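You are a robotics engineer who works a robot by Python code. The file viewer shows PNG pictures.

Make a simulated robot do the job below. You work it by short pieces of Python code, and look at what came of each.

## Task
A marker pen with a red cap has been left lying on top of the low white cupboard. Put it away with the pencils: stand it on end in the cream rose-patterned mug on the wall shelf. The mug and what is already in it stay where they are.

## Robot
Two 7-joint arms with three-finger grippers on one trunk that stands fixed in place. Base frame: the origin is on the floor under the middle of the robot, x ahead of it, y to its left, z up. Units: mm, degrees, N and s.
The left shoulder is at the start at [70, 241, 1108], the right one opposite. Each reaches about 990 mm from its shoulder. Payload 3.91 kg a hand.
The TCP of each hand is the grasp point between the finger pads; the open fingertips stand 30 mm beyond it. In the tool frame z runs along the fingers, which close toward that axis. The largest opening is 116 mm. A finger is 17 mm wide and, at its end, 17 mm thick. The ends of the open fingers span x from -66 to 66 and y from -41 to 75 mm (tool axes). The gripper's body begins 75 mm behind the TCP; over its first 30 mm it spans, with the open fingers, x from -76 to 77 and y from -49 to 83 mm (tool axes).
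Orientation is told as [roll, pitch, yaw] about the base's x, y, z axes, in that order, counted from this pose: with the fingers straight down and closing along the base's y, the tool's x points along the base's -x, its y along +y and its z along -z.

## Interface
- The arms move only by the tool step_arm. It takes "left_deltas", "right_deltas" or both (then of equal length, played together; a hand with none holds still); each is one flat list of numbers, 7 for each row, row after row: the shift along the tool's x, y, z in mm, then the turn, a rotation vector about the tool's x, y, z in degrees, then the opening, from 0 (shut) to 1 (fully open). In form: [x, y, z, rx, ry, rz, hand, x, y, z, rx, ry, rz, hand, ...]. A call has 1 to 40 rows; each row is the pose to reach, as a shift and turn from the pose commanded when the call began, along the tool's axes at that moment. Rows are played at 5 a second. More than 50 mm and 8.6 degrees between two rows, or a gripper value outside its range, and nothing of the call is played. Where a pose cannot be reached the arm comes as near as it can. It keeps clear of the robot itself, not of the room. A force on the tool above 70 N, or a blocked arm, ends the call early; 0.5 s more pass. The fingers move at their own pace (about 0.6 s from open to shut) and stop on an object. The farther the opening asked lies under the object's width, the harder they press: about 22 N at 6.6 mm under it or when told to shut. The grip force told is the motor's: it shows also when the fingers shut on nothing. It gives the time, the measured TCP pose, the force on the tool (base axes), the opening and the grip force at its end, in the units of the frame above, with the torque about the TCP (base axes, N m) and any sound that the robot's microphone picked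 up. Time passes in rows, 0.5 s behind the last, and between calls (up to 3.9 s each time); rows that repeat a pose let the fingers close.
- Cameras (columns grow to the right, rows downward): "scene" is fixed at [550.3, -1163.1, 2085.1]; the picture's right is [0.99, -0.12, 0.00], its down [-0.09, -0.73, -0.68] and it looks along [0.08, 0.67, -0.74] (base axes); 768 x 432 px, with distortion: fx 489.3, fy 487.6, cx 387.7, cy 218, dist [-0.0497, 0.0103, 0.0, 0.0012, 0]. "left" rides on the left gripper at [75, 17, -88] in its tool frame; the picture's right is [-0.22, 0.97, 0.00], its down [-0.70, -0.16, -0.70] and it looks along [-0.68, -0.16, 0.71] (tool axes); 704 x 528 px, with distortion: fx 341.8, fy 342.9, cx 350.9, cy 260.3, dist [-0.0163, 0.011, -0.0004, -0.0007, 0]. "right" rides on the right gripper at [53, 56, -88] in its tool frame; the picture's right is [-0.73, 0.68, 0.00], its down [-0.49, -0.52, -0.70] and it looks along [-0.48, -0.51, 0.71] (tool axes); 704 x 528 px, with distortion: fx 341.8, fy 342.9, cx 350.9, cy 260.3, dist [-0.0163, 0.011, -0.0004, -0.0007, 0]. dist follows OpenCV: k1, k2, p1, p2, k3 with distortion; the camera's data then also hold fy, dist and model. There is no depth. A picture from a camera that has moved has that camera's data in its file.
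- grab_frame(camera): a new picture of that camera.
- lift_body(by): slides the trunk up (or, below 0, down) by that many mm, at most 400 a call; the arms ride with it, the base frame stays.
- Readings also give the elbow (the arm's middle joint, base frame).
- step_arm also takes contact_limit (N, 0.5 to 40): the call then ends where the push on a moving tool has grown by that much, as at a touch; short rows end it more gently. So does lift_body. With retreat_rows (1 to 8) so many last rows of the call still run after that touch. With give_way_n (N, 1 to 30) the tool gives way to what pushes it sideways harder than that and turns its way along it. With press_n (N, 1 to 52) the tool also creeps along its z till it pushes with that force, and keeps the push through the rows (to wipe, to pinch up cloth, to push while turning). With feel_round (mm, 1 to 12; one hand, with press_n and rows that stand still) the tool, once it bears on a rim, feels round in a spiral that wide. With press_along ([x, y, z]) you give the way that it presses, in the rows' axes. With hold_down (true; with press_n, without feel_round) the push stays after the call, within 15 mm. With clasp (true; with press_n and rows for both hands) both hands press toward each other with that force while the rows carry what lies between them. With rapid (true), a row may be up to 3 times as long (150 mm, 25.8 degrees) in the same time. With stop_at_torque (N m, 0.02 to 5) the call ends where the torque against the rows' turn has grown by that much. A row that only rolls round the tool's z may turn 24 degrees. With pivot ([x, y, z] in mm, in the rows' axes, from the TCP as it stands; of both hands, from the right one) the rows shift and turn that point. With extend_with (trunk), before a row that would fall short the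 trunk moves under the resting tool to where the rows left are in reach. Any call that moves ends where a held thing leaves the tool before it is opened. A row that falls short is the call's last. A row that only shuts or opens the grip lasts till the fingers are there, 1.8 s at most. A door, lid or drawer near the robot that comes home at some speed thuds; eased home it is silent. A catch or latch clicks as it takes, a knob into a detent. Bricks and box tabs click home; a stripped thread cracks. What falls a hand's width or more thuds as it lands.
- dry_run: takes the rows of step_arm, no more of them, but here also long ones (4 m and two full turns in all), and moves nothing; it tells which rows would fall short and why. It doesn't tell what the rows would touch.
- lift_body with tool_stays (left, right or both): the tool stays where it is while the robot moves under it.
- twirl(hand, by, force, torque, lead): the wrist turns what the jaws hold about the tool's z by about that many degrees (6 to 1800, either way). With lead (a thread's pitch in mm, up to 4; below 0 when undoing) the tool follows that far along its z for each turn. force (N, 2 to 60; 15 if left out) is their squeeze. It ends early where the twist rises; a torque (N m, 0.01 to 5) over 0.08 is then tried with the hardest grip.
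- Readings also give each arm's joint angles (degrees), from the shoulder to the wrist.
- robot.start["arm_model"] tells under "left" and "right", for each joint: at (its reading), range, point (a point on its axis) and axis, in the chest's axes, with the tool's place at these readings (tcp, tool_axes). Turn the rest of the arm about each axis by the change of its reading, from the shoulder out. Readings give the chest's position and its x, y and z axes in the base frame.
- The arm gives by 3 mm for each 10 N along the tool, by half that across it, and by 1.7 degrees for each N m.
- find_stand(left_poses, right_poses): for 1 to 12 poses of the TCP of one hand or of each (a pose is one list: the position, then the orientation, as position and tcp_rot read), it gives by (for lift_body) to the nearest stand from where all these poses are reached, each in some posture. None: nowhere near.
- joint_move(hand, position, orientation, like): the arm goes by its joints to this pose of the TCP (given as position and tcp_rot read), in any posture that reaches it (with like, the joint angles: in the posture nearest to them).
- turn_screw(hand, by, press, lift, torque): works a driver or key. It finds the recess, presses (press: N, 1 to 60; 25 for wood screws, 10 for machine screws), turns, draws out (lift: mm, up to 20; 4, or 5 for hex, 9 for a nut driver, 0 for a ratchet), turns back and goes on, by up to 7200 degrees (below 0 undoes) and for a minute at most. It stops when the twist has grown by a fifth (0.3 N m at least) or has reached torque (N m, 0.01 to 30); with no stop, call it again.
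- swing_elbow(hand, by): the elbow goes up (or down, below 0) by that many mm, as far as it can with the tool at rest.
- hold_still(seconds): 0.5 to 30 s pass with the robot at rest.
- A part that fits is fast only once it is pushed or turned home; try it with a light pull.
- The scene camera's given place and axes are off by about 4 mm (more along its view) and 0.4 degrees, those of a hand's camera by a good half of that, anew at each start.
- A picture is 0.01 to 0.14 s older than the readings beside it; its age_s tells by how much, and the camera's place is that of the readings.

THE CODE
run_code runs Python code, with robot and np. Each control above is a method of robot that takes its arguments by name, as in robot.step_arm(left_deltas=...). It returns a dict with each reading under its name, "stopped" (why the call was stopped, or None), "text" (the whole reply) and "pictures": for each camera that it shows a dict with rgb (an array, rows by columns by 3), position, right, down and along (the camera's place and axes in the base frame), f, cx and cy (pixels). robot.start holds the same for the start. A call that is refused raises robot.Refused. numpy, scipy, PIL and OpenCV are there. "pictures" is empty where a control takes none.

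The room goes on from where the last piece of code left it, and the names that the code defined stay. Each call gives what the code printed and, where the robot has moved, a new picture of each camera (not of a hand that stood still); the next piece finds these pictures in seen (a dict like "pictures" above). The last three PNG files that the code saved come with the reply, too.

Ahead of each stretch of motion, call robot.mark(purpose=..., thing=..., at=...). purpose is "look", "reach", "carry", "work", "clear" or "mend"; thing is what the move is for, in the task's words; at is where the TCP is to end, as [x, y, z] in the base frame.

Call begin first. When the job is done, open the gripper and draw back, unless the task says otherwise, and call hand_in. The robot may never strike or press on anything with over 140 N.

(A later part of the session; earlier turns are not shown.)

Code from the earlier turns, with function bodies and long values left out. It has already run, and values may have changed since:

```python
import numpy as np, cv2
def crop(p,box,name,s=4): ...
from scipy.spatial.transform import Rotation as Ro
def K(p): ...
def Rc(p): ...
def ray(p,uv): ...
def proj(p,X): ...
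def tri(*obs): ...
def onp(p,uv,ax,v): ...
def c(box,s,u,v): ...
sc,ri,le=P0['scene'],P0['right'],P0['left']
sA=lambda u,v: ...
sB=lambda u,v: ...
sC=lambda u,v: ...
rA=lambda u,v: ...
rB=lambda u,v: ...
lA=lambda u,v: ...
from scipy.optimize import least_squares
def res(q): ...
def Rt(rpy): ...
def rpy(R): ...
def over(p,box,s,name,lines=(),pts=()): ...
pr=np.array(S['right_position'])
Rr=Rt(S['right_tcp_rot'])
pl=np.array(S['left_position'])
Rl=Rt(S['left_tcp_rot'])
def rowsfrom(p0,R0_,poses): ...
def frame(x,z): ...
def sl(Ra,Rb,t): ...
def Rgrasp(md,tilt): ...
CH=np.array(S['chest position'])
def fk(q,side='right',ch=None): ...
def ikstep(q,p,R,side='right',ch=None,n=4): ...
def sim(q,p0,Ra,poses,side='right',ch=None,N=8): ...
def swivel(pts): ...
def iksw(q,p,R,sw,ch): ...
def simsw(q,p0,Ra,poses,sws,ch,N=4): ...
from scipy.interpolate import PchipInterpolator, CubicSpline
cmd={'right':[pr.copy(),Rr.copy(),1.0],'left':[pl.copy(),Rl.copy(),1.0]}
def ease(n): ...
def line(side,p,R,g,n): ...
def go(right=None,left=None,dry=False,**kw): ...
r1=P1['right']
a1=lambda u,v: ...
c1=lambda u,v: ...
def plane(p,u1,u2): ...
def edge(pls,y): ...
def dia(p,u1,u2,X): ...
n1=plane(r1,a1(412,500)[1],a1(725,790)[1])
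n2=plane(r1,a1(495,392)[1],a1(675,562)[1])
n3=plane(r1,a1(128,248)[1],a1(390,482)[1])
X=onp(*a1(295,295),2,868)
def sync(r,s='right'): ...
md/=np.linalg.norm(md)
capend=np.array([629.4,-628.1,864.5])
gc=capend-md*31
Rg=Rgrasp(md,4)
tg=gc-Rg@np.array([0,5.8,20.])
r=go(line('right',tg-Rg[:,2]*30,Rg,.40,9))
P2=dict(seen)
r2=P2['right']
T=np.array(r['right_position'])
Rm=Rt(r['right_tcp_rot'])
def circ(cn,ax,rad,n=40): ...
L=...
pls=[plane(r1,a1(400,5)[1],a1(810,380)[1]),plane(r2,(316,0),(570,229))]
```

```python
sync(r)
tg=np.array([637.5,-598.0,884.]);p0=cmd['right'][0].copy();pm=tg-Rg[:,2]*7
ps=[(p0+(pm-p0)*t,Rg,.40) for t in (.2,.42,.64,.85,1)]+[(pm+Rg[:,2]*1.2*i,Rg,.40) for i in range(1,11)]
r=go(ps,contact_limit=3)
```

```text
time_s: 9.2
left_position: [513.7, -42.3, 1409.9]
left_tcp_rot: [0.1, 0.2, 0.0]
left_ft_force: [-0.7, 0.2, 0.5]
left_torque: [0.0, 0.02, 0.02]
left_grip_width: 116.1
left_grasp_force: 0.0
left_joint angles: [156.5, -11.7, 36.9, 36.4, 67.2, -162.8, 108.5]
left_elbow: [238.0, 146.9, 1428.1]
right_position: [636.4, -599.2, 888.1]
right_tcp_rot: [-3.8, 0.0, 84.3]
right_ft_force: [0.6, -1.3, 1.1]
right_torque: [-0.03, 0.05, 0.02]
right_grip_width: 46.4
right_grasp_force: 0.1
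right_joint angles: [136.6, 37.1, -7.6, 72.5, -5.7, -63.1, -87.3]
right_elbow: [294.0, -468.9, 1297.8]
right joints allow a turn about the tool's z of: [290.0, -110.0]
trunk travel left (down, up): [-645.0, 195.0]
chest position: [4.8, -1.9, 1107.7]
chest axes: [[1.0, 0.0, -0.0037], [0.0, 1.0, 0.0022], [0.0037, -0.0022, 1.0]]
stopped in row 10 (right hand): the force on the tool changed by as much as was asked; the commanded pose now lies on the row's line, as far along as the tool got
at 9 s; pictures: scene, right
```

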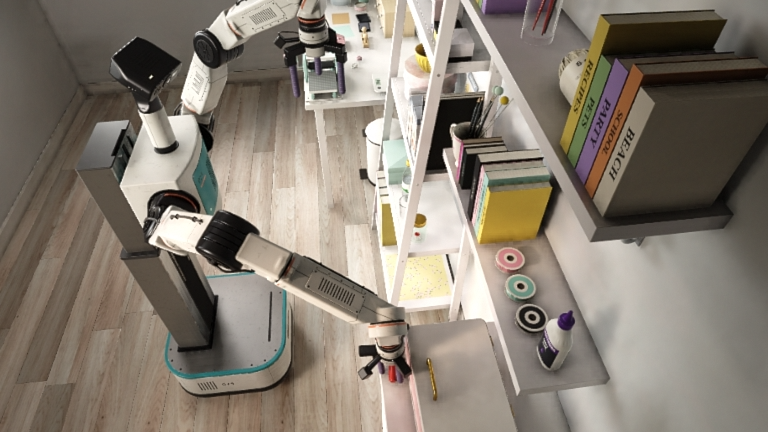

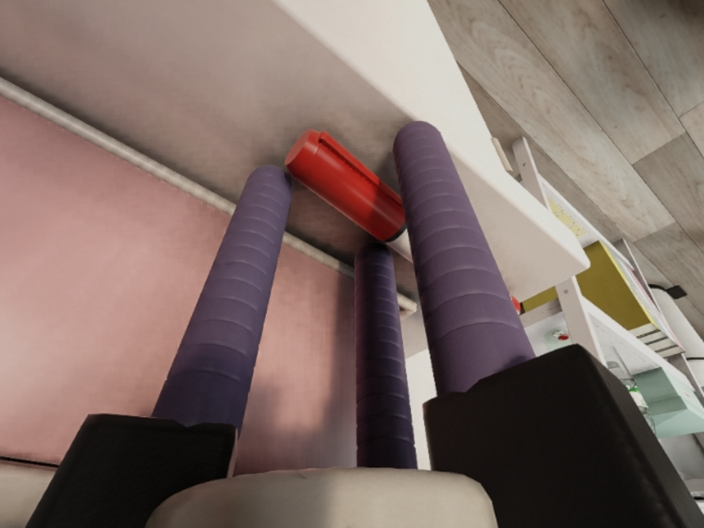

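```python
p0,Ra,_=cmd['right']
r=go([(p0+[0.3,0,0.2],Ra,g) for g in (.33,.27,.22,.16,.16)])
```

```text
time_s: 10.9
left_position: [513.8, -42.4, 1410.0]
left_tcp_rot: [0.1, 0.2, 0.0]
left_ft_force: [0.0, 0.1, 0.8]
left_mean force: [0.22, 0.04, 0.06]
left_torque: [0.02, 0.03, 0.03]
left_grip_width: 116.1
left_grasp_force: 0.0
left_joint angles: [156.5, -11.6, 36.9, 36.4, 67.2, -162.8, 108.5]
left_elbow: [237.7, 147.3, 1428.4]
right_position: [636.0, -600.6, 890.4]
right_tcp_rot: [-4.1, 0.4, 84.4]
right_ft_force: [-0.2, 0.3, -0.1]
right_mean force: [-0.06, -0.01, 0.01]
right_torque: [0.01, -0.01, -0.01]
right_grip_width: 30.6
right_grasp_force: 18.8
right_joint angles: [136.8, 36.9, -7.9, 72.8, -6.1, -62.6, -87.2]
right_elbow: [293.0, -469.1, 1297.8]
right joints allow a turn about the tool's z of: [290.0, -110.0]
trunk travel left (down, up): [-645.0, 195.0]
chest position: [5.0, -2.1, 1107.7]
chest axes: [[1.0, 0.0, -0.0039], [0.0, 1.0, 0.0023], [0.0039, -0.0023, 1.0]]
at 11 s; pictures: scene, right
```

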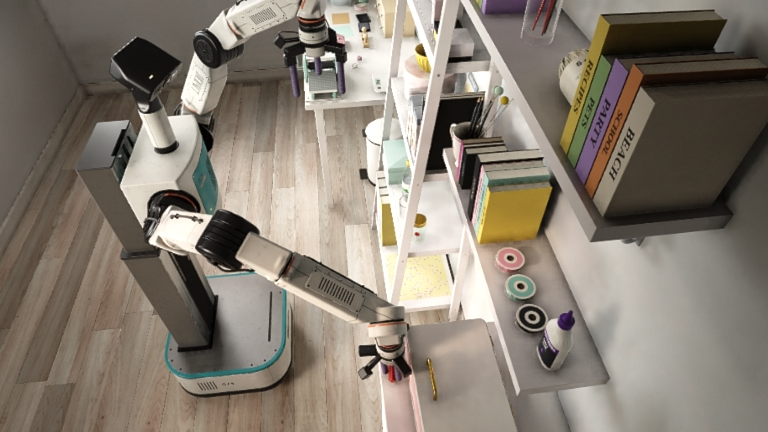

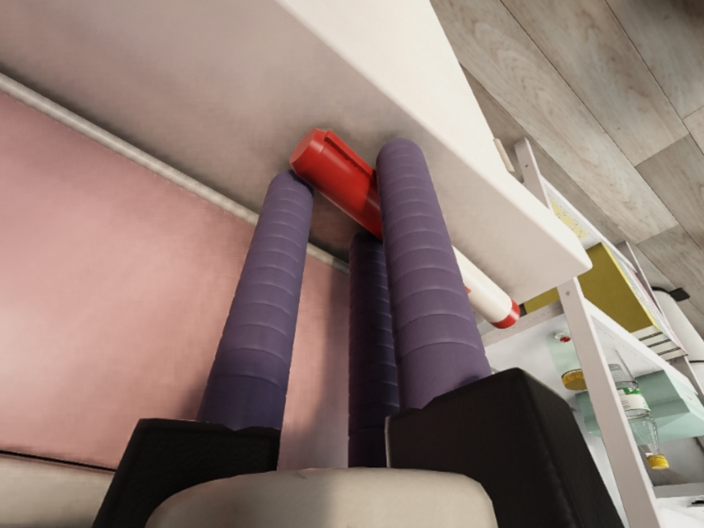

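```python
P3=dict(seen);r3=P3['right']
T=np.array(r['right_position']);Rm=Rt(r['right_tcp_rot'])
def toolcam(p,T,Rm):
    q=dict(p);q['position']=Rm.T@(p['position']-T)
    for k in('right','down','along'):q[k]=Rm.T@p[k]
    return q
t3=toolcam(r3,T,Rm);print(t3['position'])
L=[(circ([31-s,6,24],[1,0,0],rad),'cyan') for s,rad in ((0,7.5),(49,9),(128,8.5),(136,8))]
for a in (90,210,330):
    e=np.array([np.cos(np.radians(a)),np.sin(np.radians(a)),0])*(30.6/2+8.5)
    L+=[(circ(e+[0,0,21.5],[0,0,1],8.5),'lime')]
over(t3,(250,100,550,350),4,'a.png',lines=L)
crop(P3['scene'],(350,310,440,400),'b.png',10)
```

```text
[ 51.4  56.  -86.4]
at 11 s; pictures: a.png, b.png
```

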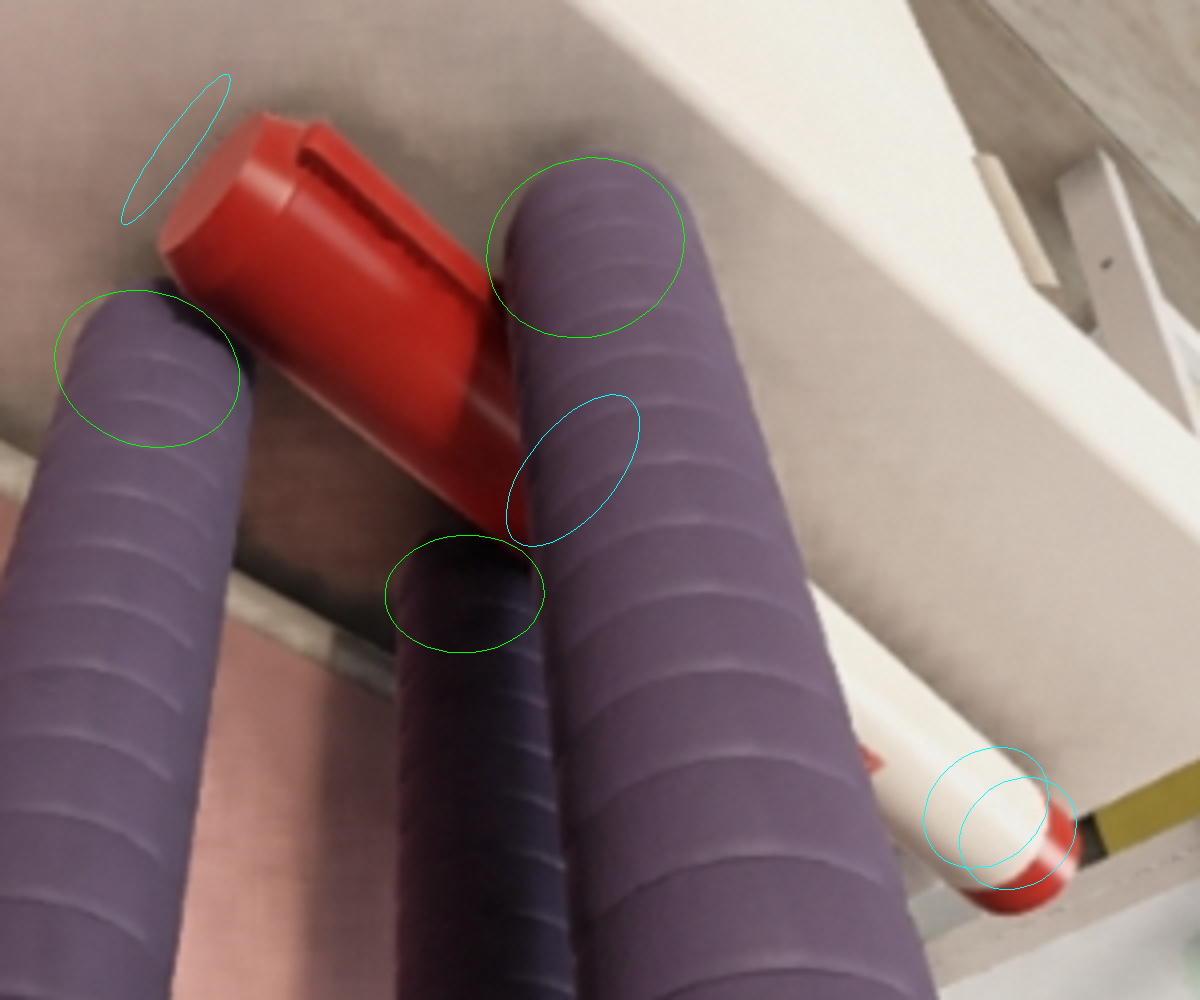

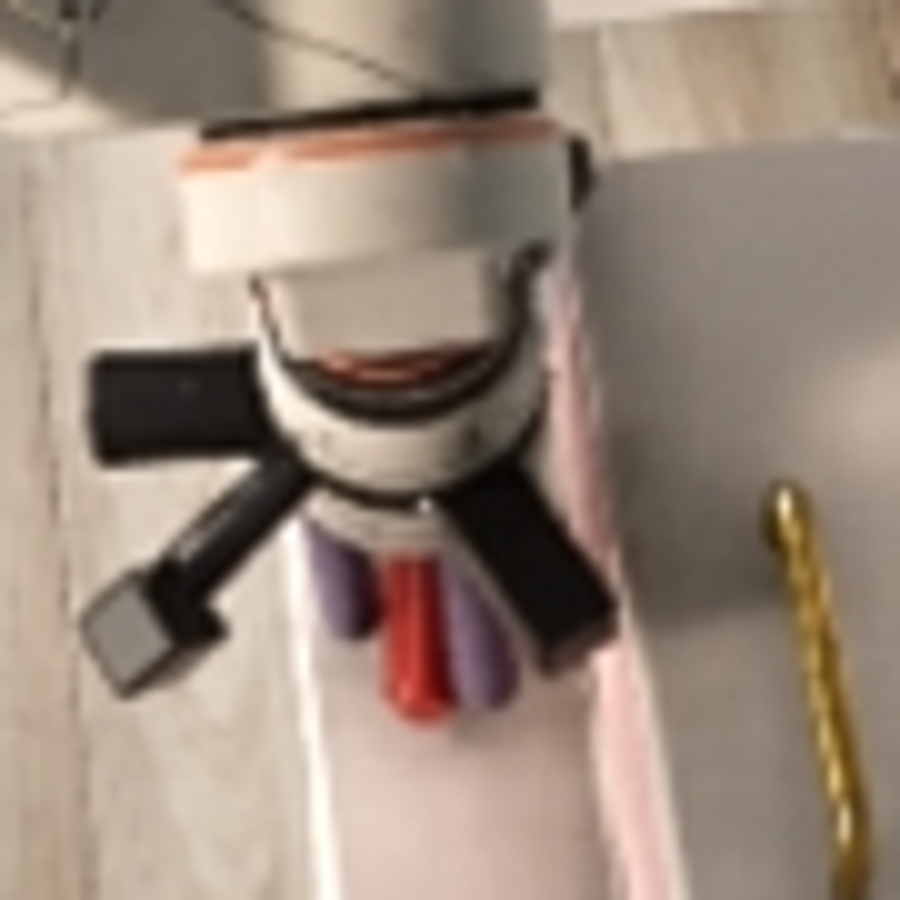

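```python
print('post foot',tri(sC(146,990),(r1,(505,123)),(le,(379,17))))
for y in (0,30): print([onp(*sC(*u),1,y) for u in [(212,553),(278,226),(312,30),(247,553),(322,226),(352,30)]])
qn=np.array(r['right_joint angles'])
Rp=frame([0,0,1],[1,0.0,0])
ql=sim(qn,np.array(r['right_position']),Rg,[([615,-590,1030],Rg,0)])
ps=[([650,-520,1230],sl(Rg,Rp,.25),0),([690,-420,1310],sl(Rg,Rp,.5),0),([740,-290,1370],sl(Rg,Rp,.75),0),([815,-135,1410],Rp,0)]
qt=simsw(ql,np.array([615,-590,1030.]),Rg,ps,[40,55,65,65],CH)
for t in np.linspace(0,1,11):
    T_,R_,pts=fk(ql+(qt-ql)*t);print(T_,'tail',T_+R_@[-108,6,22],'elb',pts[3],'wr',pts[5])
sim(qt,np.array([815,-135,1410.]),Rp,[([865,-125,1400],Rp,0),([865,-125,1300],Rp,0),([770,-135,1320],Rp,0)])
RL=Rt([0,-20,-16]);TL=np.array([535,105,1430.]);print(RL[:,2],TL+RL@[75,17,-88])
lt=toolcam(le,pl,Rl)
print(proj(lt,(np.array([[902,-120,1263],[890,-130,1430],[902,-120,1144]])-TL)@RL))
print(go(line('right',[615,-590,1030],Rg,.16,10),line('left',TL,RL,1,10),dry=True))
```

```text
post foot (array([694.2,  23.6,  -9.3]), [6.4, 2.8, 5.9])
[array([770.4,   0. , 968.6]), array([ 817.2,    0. , 1372.9]), array([ 833.6,    0. , 1554.5]), array([809.8,   0. , 964. ]), array([ 858.2,    0. , 1370. ]), array([ 867.4,    0. , 1552.8])]
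[array([776.1,  30. , 939.8]), array([ 824.1,   30. , 1354.6]), array([ 840.9,   30. , 1540.8]), array([816.5,  30. , 935.1]), array([ 866.2,   30. , 1351.6]), array([ 875.5,   30. , 1539.1])]
[ 615. -590. 1030.] [150.5  33.6 -10.9  73.2  -0.7 -78.3 -81.8] elb [ 248.2 -451.3 1359. ] wr [ 599.4 -588.3 1254.5]
[ 650. -520. 1230.] [166.4  33.    6.7  78.5 -26.6 -79.6 -77.8] elb [ 175.3 -439.7 1405.5] 40
[ 690. -420. 1310.] [165.7  40.   30.   89.1 -60.4 -75.6 -72.9] elb [ 170.2 -467.  1387.1] 55
[ 740. -290. 1370.] [150.   41.9  56.2  93.2 -91.4 -73.7 -74.4] elb [ 232.8 -468.5 1354.4] 65
[ 815. -135. 1410.] [ 135.2   30.5   67.9   83.7 -120.7  -56.7  -85.2] elb [ 314.5 -403.3 1337.8] 65
[ 615. -590. 1030.] tail [ 621.3 -482.1 1007.6] elb [ 248.2 -451.3 1359. ] wr [ 599.4 -588.3 1254.5]
[ 645.4 -564.2 1035.3] tail [ 634.3 -460.4  999.5] elb [ 257.1 -446.  1356.9] wr [ 624.3 -537.5 1257.7]
[ 679.3 -535.  1047.3] tail [ 652.9 -439.7  998.2] elb [ 265.5 -440.5 1354.8] wr [ 643.3 -485.5 1263.8]
[ 715.3 -500.8 1066.5] tail [ 677.4 -417.7 1004.4] elb [ 273.3 -435.1 1352.8] wr [ 656.3 -433.1 1272.8]
[ 751.2 -460.5 1093.3] tail [ 706.5 -392.4 1018.8] elb [ 280.7 -429.8 1350.7] wr [ 663.3 -381.4 1284.7]
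[ 784.3 -413.8 1128. ] tail [ 738.4 -362.  1042.1] elb [ 287.5 -424.6 1348.7] wr [ 664.3 -331.3 1299.5]
[ 811.8 -361.4 1170.8] tail [ 770.3 -325.8 1074.9] elb [ 293.8 -419.7 1346.6] wr [ 659.5 -283.7 1317. ]
[ 830.7 -304.8 1221.3] tail [ 799.2 -284.  1117.6] elb [ 299.6 -415.  1344.5] wr [ 649.2 -239.4 1337.1]
[ 838.6 -246.2 1278.9] tail [ 821.8 -237.7 1170.1] elb [ 305.  -410.7 1342.3] wr [ 633.9 -199.4 1359.5]
[ 833.7 -188.5 1342.3] tail [ 835.3 -189.1 1231.9] elb [ 309.9 -406.7 1340.1] wr [ 613.9 -164.4 1383.9]
[ 815. -135. 1410.] tail [ 837. -141. 1302.] elb [ 314.5 -403.3 1337.8] wr [ 590.  -135.  1409.9]
[ 865. -125. 1400.] [ 130.7   24.7   67.5   72.9 -122.6  -51.1  -88. ] elb [ 342.8 -368.8 1327.4] wr [ 640.  -125.  1399.9]
[ 865. -125. 1300.] [ 124.8   28.8   66.1   83.2 -136.   -55.5  -73.6] elb [ 355.9 -393.8 1291.7] wr [ 640.  -125.  1299.9]
[ 770. -135. 1320.] [ 132.3   38.1   67.1  101.8 -129.9  -66.6  -70.8] elb [ 308.  -446.  1308.4] wr [ 545.  -135.  1319.9]
[ 0.3 -0.1 -0.9] [ 443.   149.1 1487. ]
[[329.9 281.8]
 [325.5 387.1]
 [326.7 221.7]]
every row is in reach
at 11 s; pictures: scene
```

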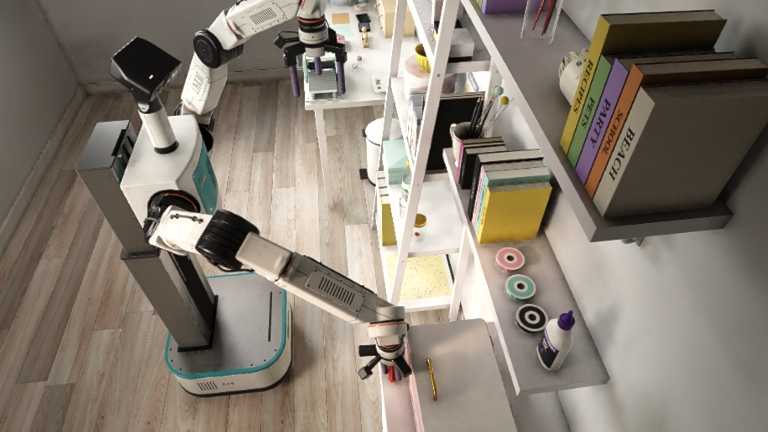

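```python
def spline(side,way,n):
    # way: list of (s,p,R,g), s in (0,1]
    p0,Ra,g0=cmd[side]
    s=[0]+[w[0] for w in way]
    Y=[np.r_[p0,0,0,0,g0]]+[np.r_[w[1],Ro.from_matrix(Ra.T@w[2]).as_rotvec(),w[3]] for w in way]
    f=PchipInterpolator(s,np.array(Y))
    out=[(y[:3],Ra@Ro.from_rotvec(y[3:6]).as_matrix(),float(np.clip(y[6],0,1))) for y in f(ease(n))]
    P=np.array([p0]+[o[0] for o in out]);Rs=[Ra]+[o[1] for o in out]
    print('max step',np.linalg.norm(np.diff(P,axis=0),axis=1).max(),max(np.degrees(Ro.from_matrix(a.T@b).magnitude()) for a,b in zip(Rs,Rs[1:])))
    return out
ps=spline('right',[(.12,[631,-599,925],Rg,.16),(.38,[615,-590,1015],Rg,.16),(.7,[630,-535,1130],sl(Rg,Rp,.17),.16),(1,[675,-450,1235],sl(Rg,Rp,.4),.16)],18)
pL=line('left',[535,95,1430],Rt([0,-20,-26]),1,18)
d=go(ps,pL,dry=True);print(d)
if 'every row' in d:
    robot.mark(purpose='carry',thing='marker pen with a red cap',at=[865,-125,1298])
    r=go(ps,pL)
```

```text
max step 30.562213086803396 6.183909585830269
every row is in reach
time_s: 15.7
left_position: [532.7, 96.5, 1432.1]
left_tcp_rot: [-0.3, -19.9, -26.0]
left_ft_force: [0.5, 0.6, -0.3]
left_torque: [0.01, 0.02, 0.01]
left_grip_width: 116.1
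left_grasp_force: 0.0
left_joint angles: [163.9, 18.4, 53.3, 66.2, 9.0, -118.6, 52.0]
left_elbow: [187.3, 330.7, 1450.0]
right_position: [673.6, -448.4, 1238.3]
right_tcp_rot: [-26.7, 32.8, 107.4]
right_ft_force: [1.0, 0.5, 0.4]
right_torque: [0.0, 0.0, 0.0]
right_grip_width: 30.0
right_grasp_force: 18.0
right_joint angles: [170.3, 5.8, -12.8, 92.3, -10.2, -44.2, -106.2]
right_elbow: [161.9, -285.6, 1465.1]
left joints allow a turn about the tool's z of: [270.0, -130.0]
right joints allow a turn about the tool's z of: [150.0, -60.0]
trunk travel left (down, up): [-645.0, 195.0]
chest position: [3.9, -0.7, 1107.4]
chest axes: [[1.0, 0.0, -0.0031], [0.0, 1.0, 0.0005], [0.0031, -0.0005, 1.0]]
at 16 s; pictures: scene, right, left
```

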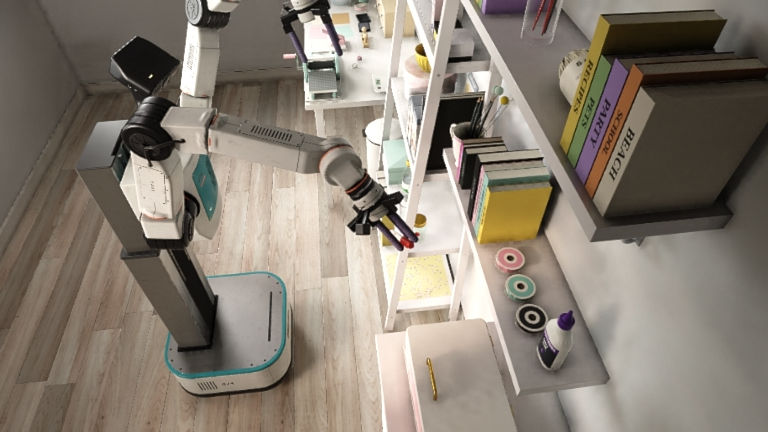

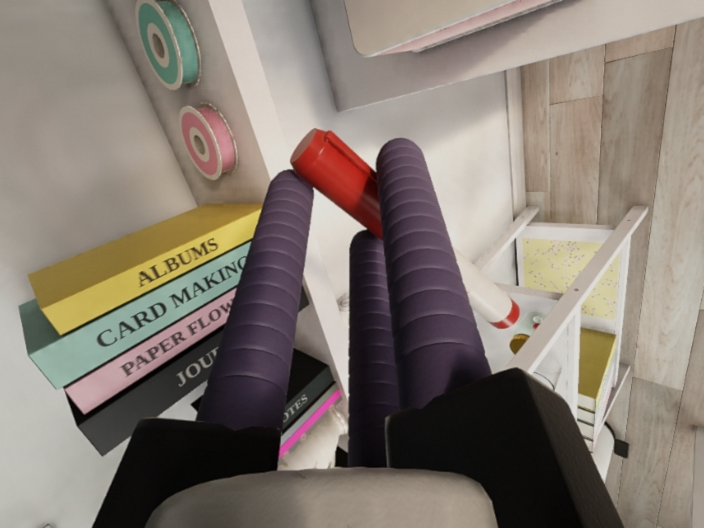

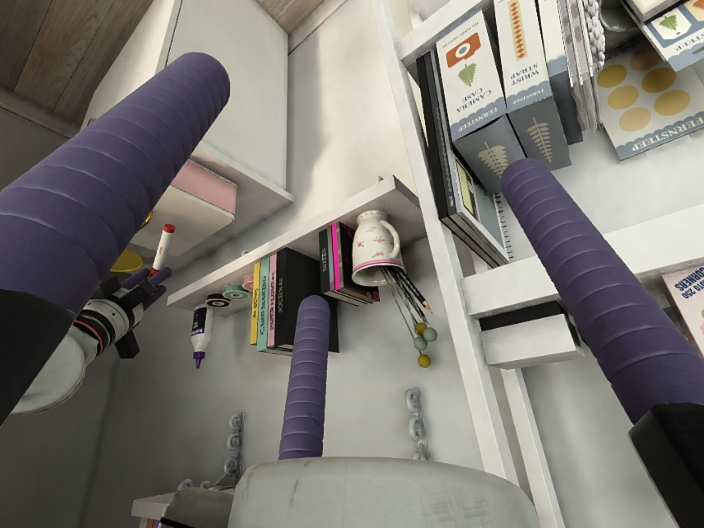

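```python
P4=dict(seen);l4=P4['left'];r4=P4['right']
crop(l4,(300,180,460,380),'a.png',6)
qn=np.array(r['right_joint angles'])
for tgt in ([825,-132,1405],):
    qt2=iksw(qt,np.array(tgt,float),Rp,65,CH);print(qt2)
    for t in np.linspace(0,1,11):
        T_,R_,pts=fk(qn+(qt2-qn)*t);print(T_,'tail',T_+R_@[-108,6,22],'tip',T_+R_@[0,0,31],'elb',pts[3],'wr',pts[5])
```

```text
[ 134.    29.5   68.    82.  -121.6  -56.   -85.3]
[ 670.4 -447.9 1241.7] tail [ 651.7 -371.5 1164.3] tip [ 688.2 -458.1 1218.5] elb [ 163.5 -286.  1466.2] wr [ 540.6 -373.9 1410. ]
[ 699.1 -405.1 1218.2] tail [ 664.9 -341.3 1134.9] tip [ 717.  -415.2 1195. ] elb [ 186.2 -296.7 1458. ] wr [ 569.3 -332.  1386.8]
[ 725.3 -361.5 1202.4] tail [ 680.4 -312.1 1114.6] tip [ 744.  -371.3 1179.7] elb [ 207.6 -307.2 1448.2] wr [ 590.1 -290.5 1367.7]
[ 749.3 -317.4 1195.2] tail [ 698.8 -282.9 1103.3] tip [ 769.3 -326.5 1173.4] elb [ 227.6 -317.8 1437.2] wr [ 603.9 -251.1 1353.6]
[ 770.8 -273.6 1197.1] tail [ 720.1 -253.  1101.3] tip [ 792.7 -281.6 1176.7] elb [ 246.  -328.4 1425. ] wr [ 611.8 -215.1 1345.3]
[ 789.4 -231.6 1208.9] tail [ 743.3 -222.9 1109. ] tip [ 813.5 -238.2 1190.4] elb [ 262.7 -339.2 1411.7] wr [ 615.1 -183.8 1342.9]
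[ 804.8 -193.6 1230.8] tail [ 767.5 -193.8 1126.9] tip [ 831.  -198.4 1214.8] elb [ 277.9 -350.3 1397.6] wr [ 615.  -158.5 1346.4]
[ 816.5 -162.1 1262.5] tail [ 791.2 -167.8 1155.2] tip [ 844.5 -165.1 1249.7] elb [ 291.3 -361.5 1382.7] wr [ 612.6 -140.  1355.3]
[ 823.9 -139.7 1303.3] tail [ 813.2 -147.9 1193.8] tip [ 853.6 -141.2 1294.3] elb [ 303.1 -373.1 1367.2] wr [ 608.9 -129.1 1368.6]
[ 826.9 -129.  1351.6] tail [ 832.2 -136.9 1241.6] tip [ 857.6 -129.4 1346.9] elb [ 313.1 -385.1 1351.1] wr [ 604.5 -126.3 1385.6]
[ 825. -132. 1405.] tail [ 847. -138. 1297.] tip [ 856. -132. 1405.] elb [ 321.2 -397.3 1334.6] wr [ 600.  -132.  1404.9]
at 16 s; pictures: a.png
```

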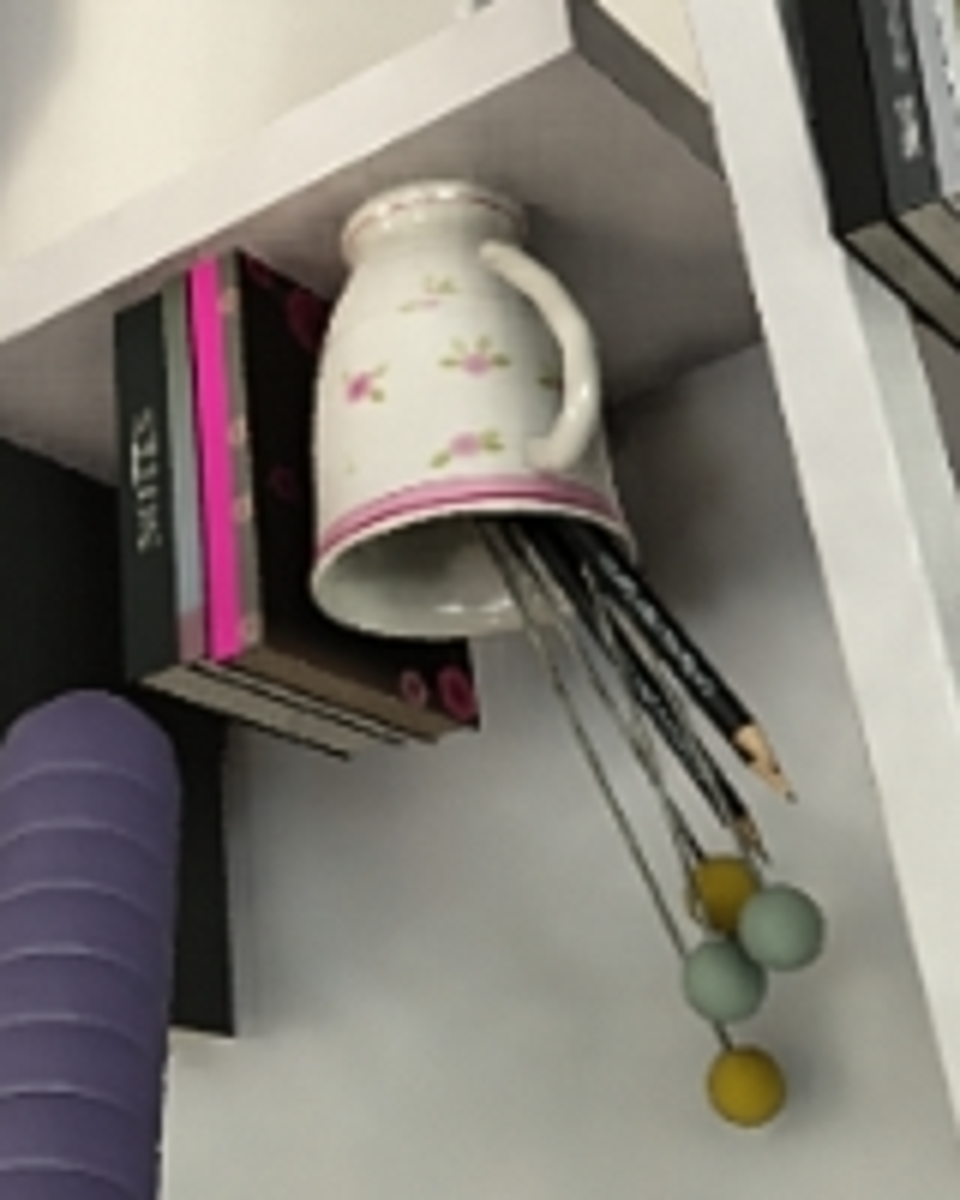

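```python
l4A=lambda u,v:(l4,c((300,180),6,u,v))
print('shelf corner',tri(lA(648,117),l4A(573,50)),tri(lA(648,117),l4A(573,50),sB(272,592)))
print('rose',tri(lA(396,345),l4A(358,388)),tri(lA(507,353),l4A(477,362)),tri(lA(494,424),l4A(464,444)))
print('book',tri(lA(72,580),l4A(130,683),sB(402,625)),tri(lA(343,714),l4A(479,728),sB(608,521)),tri(l4A(262,642),sB(372,538)))
print('balls',tri(l4A(724,892),lA(567,932),sB(627,301)),tri(l4A(724,980),sB(595,243)),tri(l4A(782,927),sB(580,238)))
obs2=[lA(289,545),lA(330,503),lA(420,479),lA(500,487),lA(570,517),lA(594,552),lA(480,621),lA(400,621),lA(330,602),lA(298,577)]+[l4A(*u) for u in [(310,588),(335,553),(400,523),(480,508),(560,510),(620,533),(636,560),(515,632),(430,640),(350,628)]]
obs=obs2+[sB(311,485),sB(350,441),sB(390,430),sB(418,430),sB(335,520),sB(370,540),sB(522,505),sB(505,468)]
f=least_squares(res,[915,-110,1260,45]);print(f.x,f.fun)
obs=obs2
f=least_squares(res,[915,-110,1260,45]);print(f.x,f.fun)
for tgt in ([750,-165,1400],[765,-190,1400]):
    qt2=iksw(qt,np.array(tgt,float),Rp,62,CH);print(qt2)
    for t in np.linspace(0,1,11):
        T_,R_,pts=fk(qn+(qt2-qn)*t);print(T_,'tail',T_+R_@[-108,6,22],'tip',T_+R_@[0,0,31],'elb',pts[3],'wr',pts[5])
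```

```text
shelf corner (array([ 863. ,  -45.2, 1142.7]), [0.8, 0.8]) (array([ 861.4,  -44.2, 1145.2]), [2.0, 0.2, 2.1])
rose (array([ 865.5, -128.4, 1213.4]), [0.9, 0.9]) (array([ 879. ,  -97.1, 1212.4]), [0.9, 0.9]) (array([ 873.7, -101.1, 1238.5]), [0.7, 0.7])
book (array([ 871.2, -223.6, 1273.1]), [1.0, 0.6, 0.6]) (array([ 976.2, -170.5, 1276.8]), [2.5, 0.5, 2.0]) (array([ 869.2, -169.9, 1277.8]), [1.3, 1.3])
balls (array([ 992.3, -103.4, 1342.4]), [0.1, 4.9, 4.9]) (array([ 974.7,  -97.9, 1373.1]), [2.3, 2.3]) (array([ 975.1,  -78.2, 1362.7]), [2.7, 2.7])
[ 902.1 -120.6 1263.7   45.6] [ 2.1  3.   3.2 -0.3 -3.2 -3.7 -4.7 -3.4 -0.9  0.4  0.1 -0.4 -0.4 -0.2 -0.  -0.6  0.1  0.8  0.7  0.6  0.8  0.8  2.5  2.9 -2.9 -3.8  3.7  2.7]
[ 903.6 -123.1 1262.1   45.3] [ 0.5  1.4  2.4 -0.  -1.5 -1.1 -2.5 -2.4 -1.3 -0.7 -0.7 -1.4 -1.2 -0.4  0.5  0.8  2.1  2.8  2.   0.8]
[ 145.2   38.3   60.6   98.6 -119.6  -59.1  -79. ]
[ 670.4 -447.9 1241.7] tail [ 651.7 -371.5 1164.3] tip [ 688.2 -458.1 1218.5] elb [ 163.5 -286.  1466.2] wr [ 540.6 -373.9 1410. ]
[ 687.2 -413.5 1211.5] tail [ 653.4 -347.1 1130.1] tip [ 704.6 -423.5 1187.9] elb [ 179.2 -302.7 1459.3] wr [ 561.  -341.5 1383.3]
[ 702.7 -378.7 1191.1] tail [ 657.7 -324.4 1106.2] tip [ 720.4 -388.4 1167.5] elb [ 193.7 -319.2 1451. ] wr [ 574.6 -308.4 1362.1]
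[ 717.7 -343.5 1180.6] tail [ 666.  -302.4 1092.1] tip [ 736.3 -352.8 1157.6] elb [ 207.  -335.5 1441.7] wr [ 582.  -276.2 1347. ]
[ 732.  -308.2 1180.4] tail [ 678.5 -280.2 1088. ] tip [ 752.4 -316.7 1158.7] elb [ 219.  -351.8 1431.4] wr [ 584.  -246.1 1338.2]
[ 745.1 -273.4 1191. ] tail [ 694.8 -257.5 1094. ] tip [ 767.7 -280.8 1171. ] elb [ 229.6 -368.  1420.2] wr [ 581.5 -219.3 1335.7]
[ 756.1 -240.4 1212.5] tail [ 713.5 -234.5 1110.9] tip [ 781.  -246.3 1195.1] elb [ 238.8 -384.2 1408.1] wr [ 575.3 -196.9 1339.3]
[ 763.5 -210.9 1245.1] tail [ 732.9 -212.2 1139.1] tip [ 790.7 -215.2 1230.9] elb [ 246.4 -400.3 1395.3] wr [ 566.  -179.6 1348.3]
[ 766.  -187.  1288.1] tail [ 750.7 -192.6 1179. ] tip [ 795.1 -189.6 1277.9] elb [ 252.4 -416.4 1381.8] wr [ 554.3 -168.3 1362.1]
[ 761.9 -171.1 1340.4] tail [ 764.5 -178.  1230.3] tip [ 792.4 -172.1 1335. ] elb [ 256.7 -432.4 1367.8] wr [ 540.5 -163.4 1379.6]
[ 750. -165. 1400.] tail [ 772. -171. 1292.] tip [ 781. -165. 1400.] elb [ 259.3 -448.3 1353.2] wr [ 525.  -165.  1399.9]
[ 146.    39.1   57.6   96.5 -120.9  -54.2  -81. ]
[ 670.4 -447.9 1241.7] tail [ 651.7 -371.5 1164.3] tip [ 688.2 -458.1 1218.5] elb [ 163.5 -286.  1466.2] wr [ 540.6 -373.9 1410. ]
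[ 688.3 -416.9 1214.6] tail [ 655.6 -350.4 1132.8] tip [ 705.9 -426.9 1191.1] elb [ 178.6 -303.4 1459.3] wr [ 560.5 -344.5 1385. ]
[ 705.4 -385.1 1196.5] tail [ 662.3 -330.4 1110.9] tip [ 723.5 -394.8 1173.3] elb [ 192.6 -320.6 1451.1] wr [ 574.3 -314.6 1365.2]
[ 722.  -352.6 1187.8] tail [ 672.8 -310.7 1098.3] tip [ 741.3 -361.8 1165.3] elb [ 205.4 -337.6 1441.8] wr [ 582.4 -285.6 1351. ]
[ 737.9 -319.8 1188.8] tail [ 687.3 -290.6 1095.1] tip [ 758.9 -328.2 1167.5] elb [ 217.  -354.5 1431.4] wr [ 585.8 -258.6 1342.8]
[ 752.5 -287.5 1199.8] tail [ 705.1 -269.9 1101.7] tip [ 775.6 -294.8 1180.4] elb [ 227.1 -371.3 1420.1] wr [ 585.  -234.7 1340.5]
[ 764.7 -257.1 1221.1] tail [ 725.  -249.1 1118.4] tip [ 790.1 -262.9 1204.2] elb [ 235.9 -388.  1407.9] wr [ 580.8 -214.9 1343.7]
[ 773.4 -230.1 1252.6] tail [ 745.1 -229.3 1145.9] tip [ 800.9 -234.2 1238.9] elb [ 243.1 -404.6 1394.9] wr [ 573.8 -200.  1352. ]
[ 777.2 -208.6 1293.9] tail [ 763.6 -212.4 1184.4] tip [ 806.5 -211.1 1284.1] elb [ 248.7 -421.1 1381.2] wr [ 564.4 -190.7 1364.8]
[ 774.8 -194.7 1343.6] tail [ 778.3 -200.5 1233.4] tip [ 805.4 -195.7 1338.4] elb [ 252.6 -437.4 1367. ] wr [ 553.1 -187.2 1381. ]
[ 765. -190. 1400.] tail [ 787. -196. 1292.] tip [ 796. -190. 1400.] elb [ 254.8 -453.5 1352.2] wr [ 540.  -190.  1399.9]
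at 16 s; pictures: none, as the robot has not moved
```

```python
import warnings;warnings.filterwarnings('ignore')
print(rpy(sl(Rg,Rp,.4)));o=rpy(Rp);print(o,np.abs(Rt(o)-Rp).max())
assert np.abs(rpy(sl(Rg,Rp,.4))-np.array(r['right_tcp_rot'])).max()<2
tgt=np.array([768,-182,1412.]);qt2=iksw(qt,tgt,Rp,57,CH);print(qt2)
try:
    r=robot.joint_move(hand='right',position=list(map(float,tgt)),orientation=list(map(float,o)),like=list(map(float,qt2)));print(r['text']);sync(r)
except robot.Refused as e: print(e)
```

```text
[-26.7  32.5 107. ]
[180.  90.   0.] 2.220446049250313e-16
[ 149.4   35.6   53.4   94.4 -118.9  -51.5  -80.1]
time_s: 20.6
left_position: [533.0, 96.7, 1431.9]
left_tcp_rot: [-0.4, -19.9, -26.0]
left_ft_force: [0.5, -0.1, 0.1]
left_torque: [0.0, 0.01, -0.01]
left_grip_width: 116.1
left_grasp_force: 0.0
left_joint angles: [163.9, 18.4, 53.3, 66.3, 9.0, -118.5, 52.0]
left_elbow: [187.3, 330.7, 1450.0]
right_position: [769.1, -181.1, 1413.1]
right_tcp_rot: [-179.8, 90.0, 0.3]
right_ft_force: [-0.1, 0.3, -0.4]
right_torque: [0.01, 0.0, 0.03]
right_grip_width: 30.0
right_grasp_force: 18.6
right_joint angles: [165.8, 18.7, 26.4, 94.8, -122.5, -32.8, -61.8]
right_elbow: [184.2, -348.3, 1448.2]
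trunk travel left (down, up): [-645.0, 195.0]
chest position: [4.1, -0.5, 1107.7]
chest axes: [[1.0, 0.0, -0.0034], [0.0, 1.0, 0.0002], [0.0034, -0.0002, 1.0]]
at 21 s; pictures: scene, right
```

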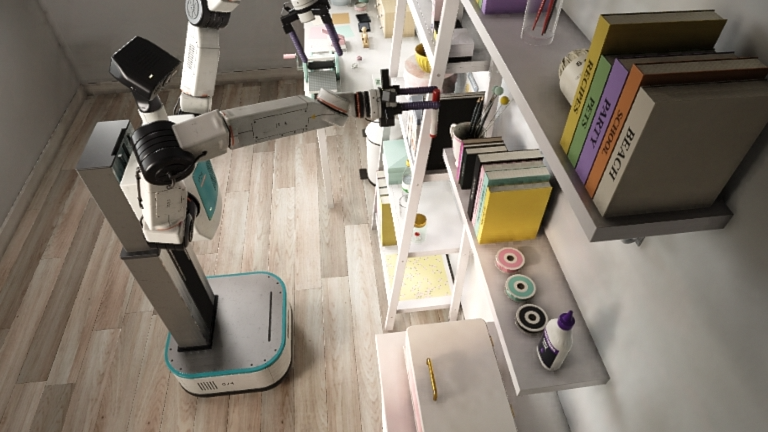

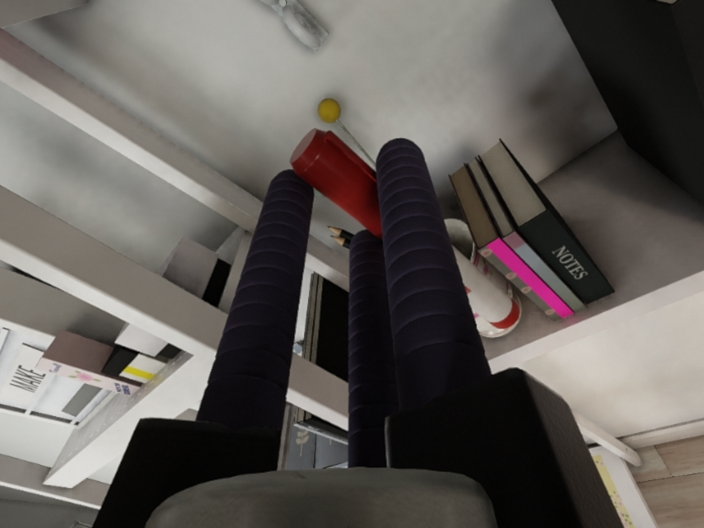

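```python
P5=dict(seen);r5=P5['right'];s5=P5['scene'];l5=robot.grab_frame(camera='left')['pictures']['left']
# tool pose from the camera's place
rt0=toolcam(ri,pr,Rr)
def toolpose(p):
    R=Rc(p).T@Rc(rt0);U,_,V=np.linalg.svd(R);R=U@V;return p['position']-R@rt0['position'],R
print(rt0['position']);T5,R5=toolpose(r5);print(T5,R5)
mk=lambda T,R:[(circ(T+R@np.array([28.5-s,6,22]),R[:,0],rad),'cyan') for s,rad in ((0,7.5),(49,9),(136,8))]
rim=[(circ([903,-122,1263],[0,0,1],45),'lime')]
over(l5,(250,190,450,390),6,'a.png',lines=mk(T5,R5)+rim)
over(s5,(400,70,520,190),9,'b.png',lines=mk(T5,R5)+rim)
over(r5,(280,90,620,370),4,'c.png',lines=mk(T5,R5)+rim)
```

```text
[ 51.9  56.6 -87.3]
[ 767.2 -181.3 1413.5] [[ 0.  0.  1.]
 [ 0. -1.  0.]
 [ 1.  0. -0.]]
at 21 s; pictures: a.png, b.png, c.png
```

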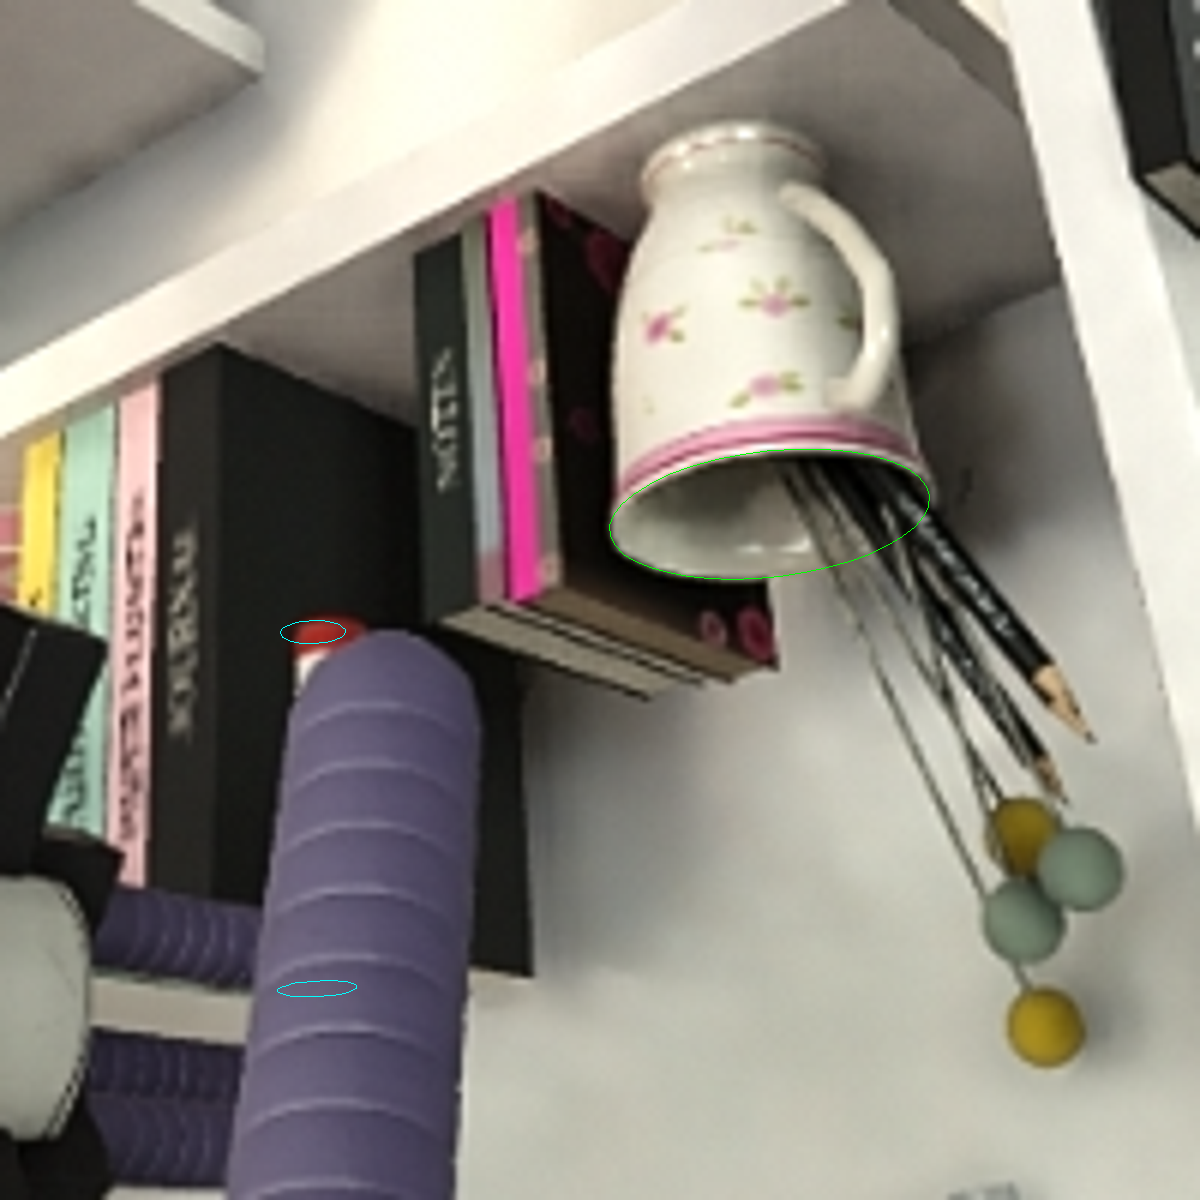

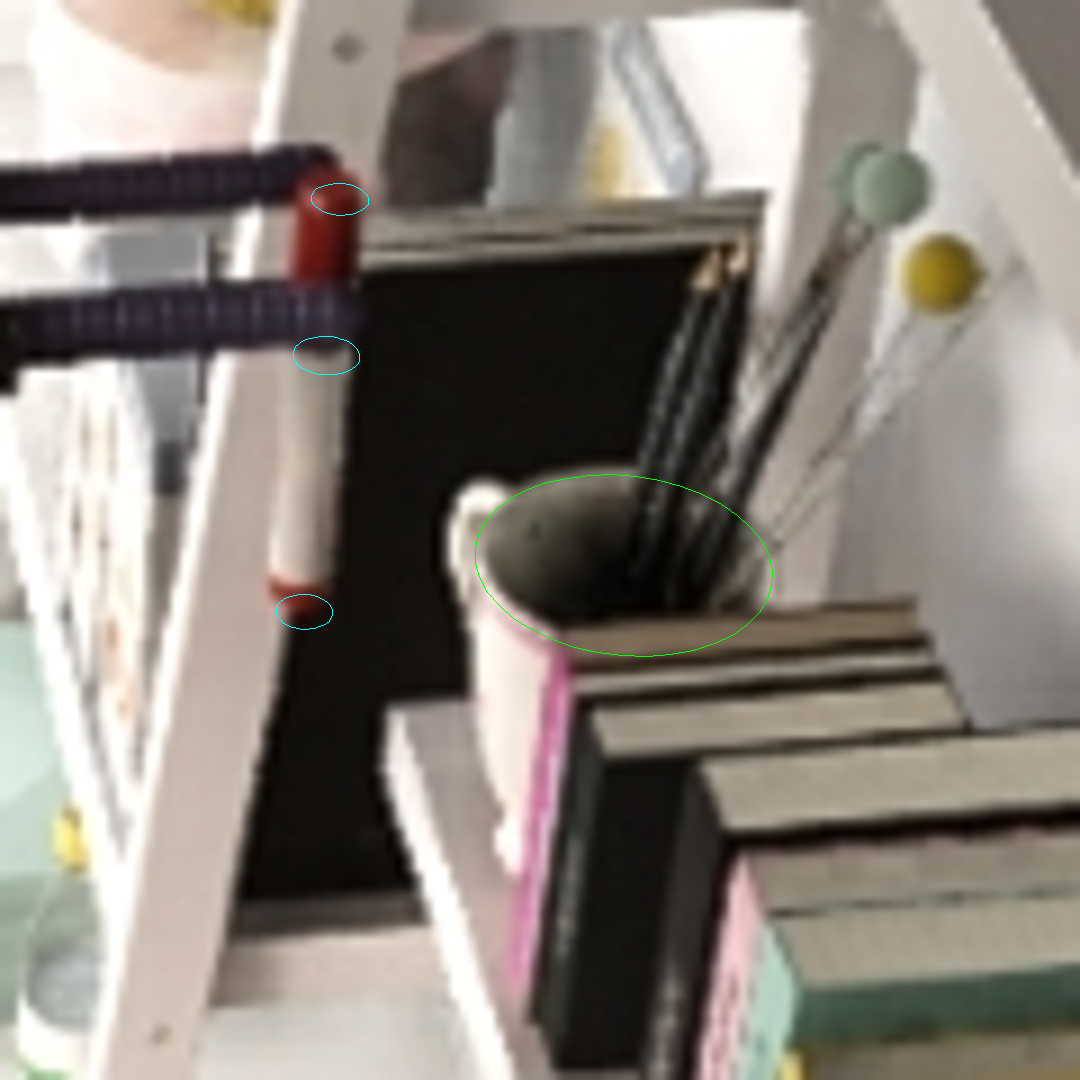

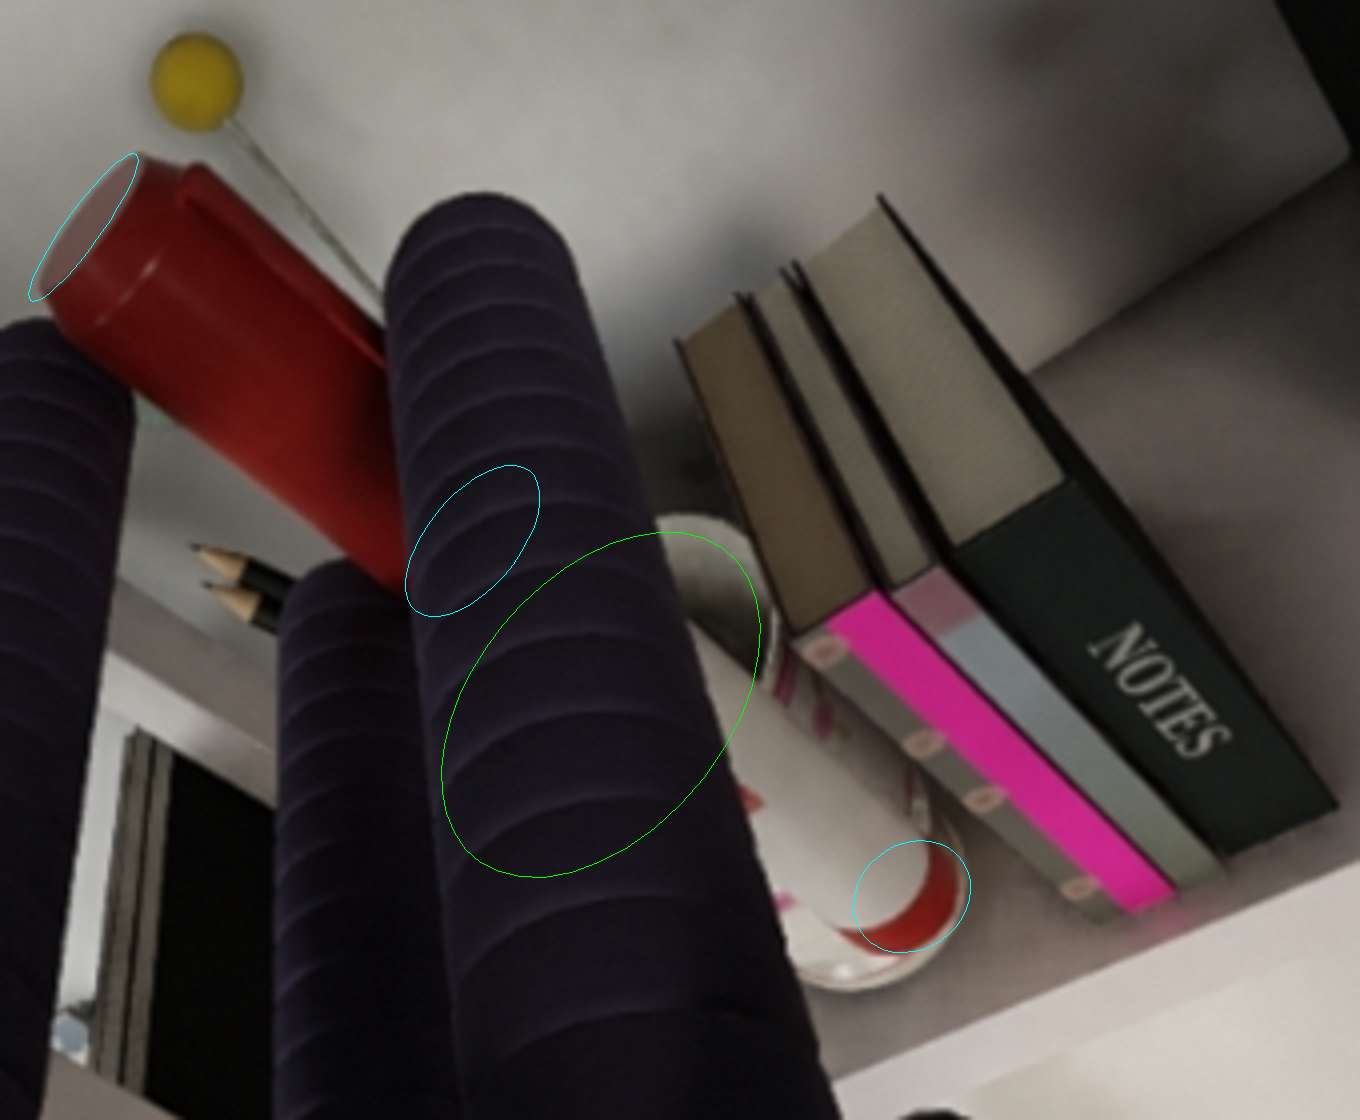

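```python
def l3(a,b,zs=(1263,1220,1190,1160)):
    pls=[plane(a[0][0],a[0][1],a[1][1]),plane(b[0][0],b[0][1],b[1][1])]
    return [np.linalg.solve(np.array([n[:2] for n,d in pls]),np.array([d-n[2]*z for n,d in pls])) for z in zs]
print('pencil A',l3((sB(478,283),sB(422,500)),(lA(700,820),lA(535,505))))
print('pencil B',l3((sB(495,280),sB(445,500)),(lA(703,855),lA(515,505))))
print('pencil C',l3((sB(563,283),sB(455,520)),(lA(640,915),lA(462,495))))
print('needle 1',l3((sB(680,293),sB(515,495)),(lA(497,925),lA(432,530))))
print('needle 2',l3((sB(627,301),sB(480,520)),(lA(567,932),lA(437,490))))
```

```text
pencil A [array([920.8, -87.6]), array([ 909.3, -106.3]), array([ 901.3, -119.3]), array([ 893.2, -132.3])]
pencil B [array([929.3, -92.4]), array([ 919.1, -111.8]), array([ 912. , -125.3]), array([ 904.9, -138.9])]
pencil C [array([ 934.5, -109.5]), array([ 915.2, -124.9]), array([ 901.8, -135.7]), array([ 888.4, -146.5])]
needle 1 [array([ 945.3, -130.5]), array([ 919.2, -133.1]), array([ 900.9, -134.9]), array([ 882.6, -136.7])]
needle 2 [array([ 943.3, -121.4]), array([ 918.1, -130.7]), array([ 900.6, -137.1]), array([ 883. , -143.6])]
at 21 s; pictures: none, as the robot has not moved
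```

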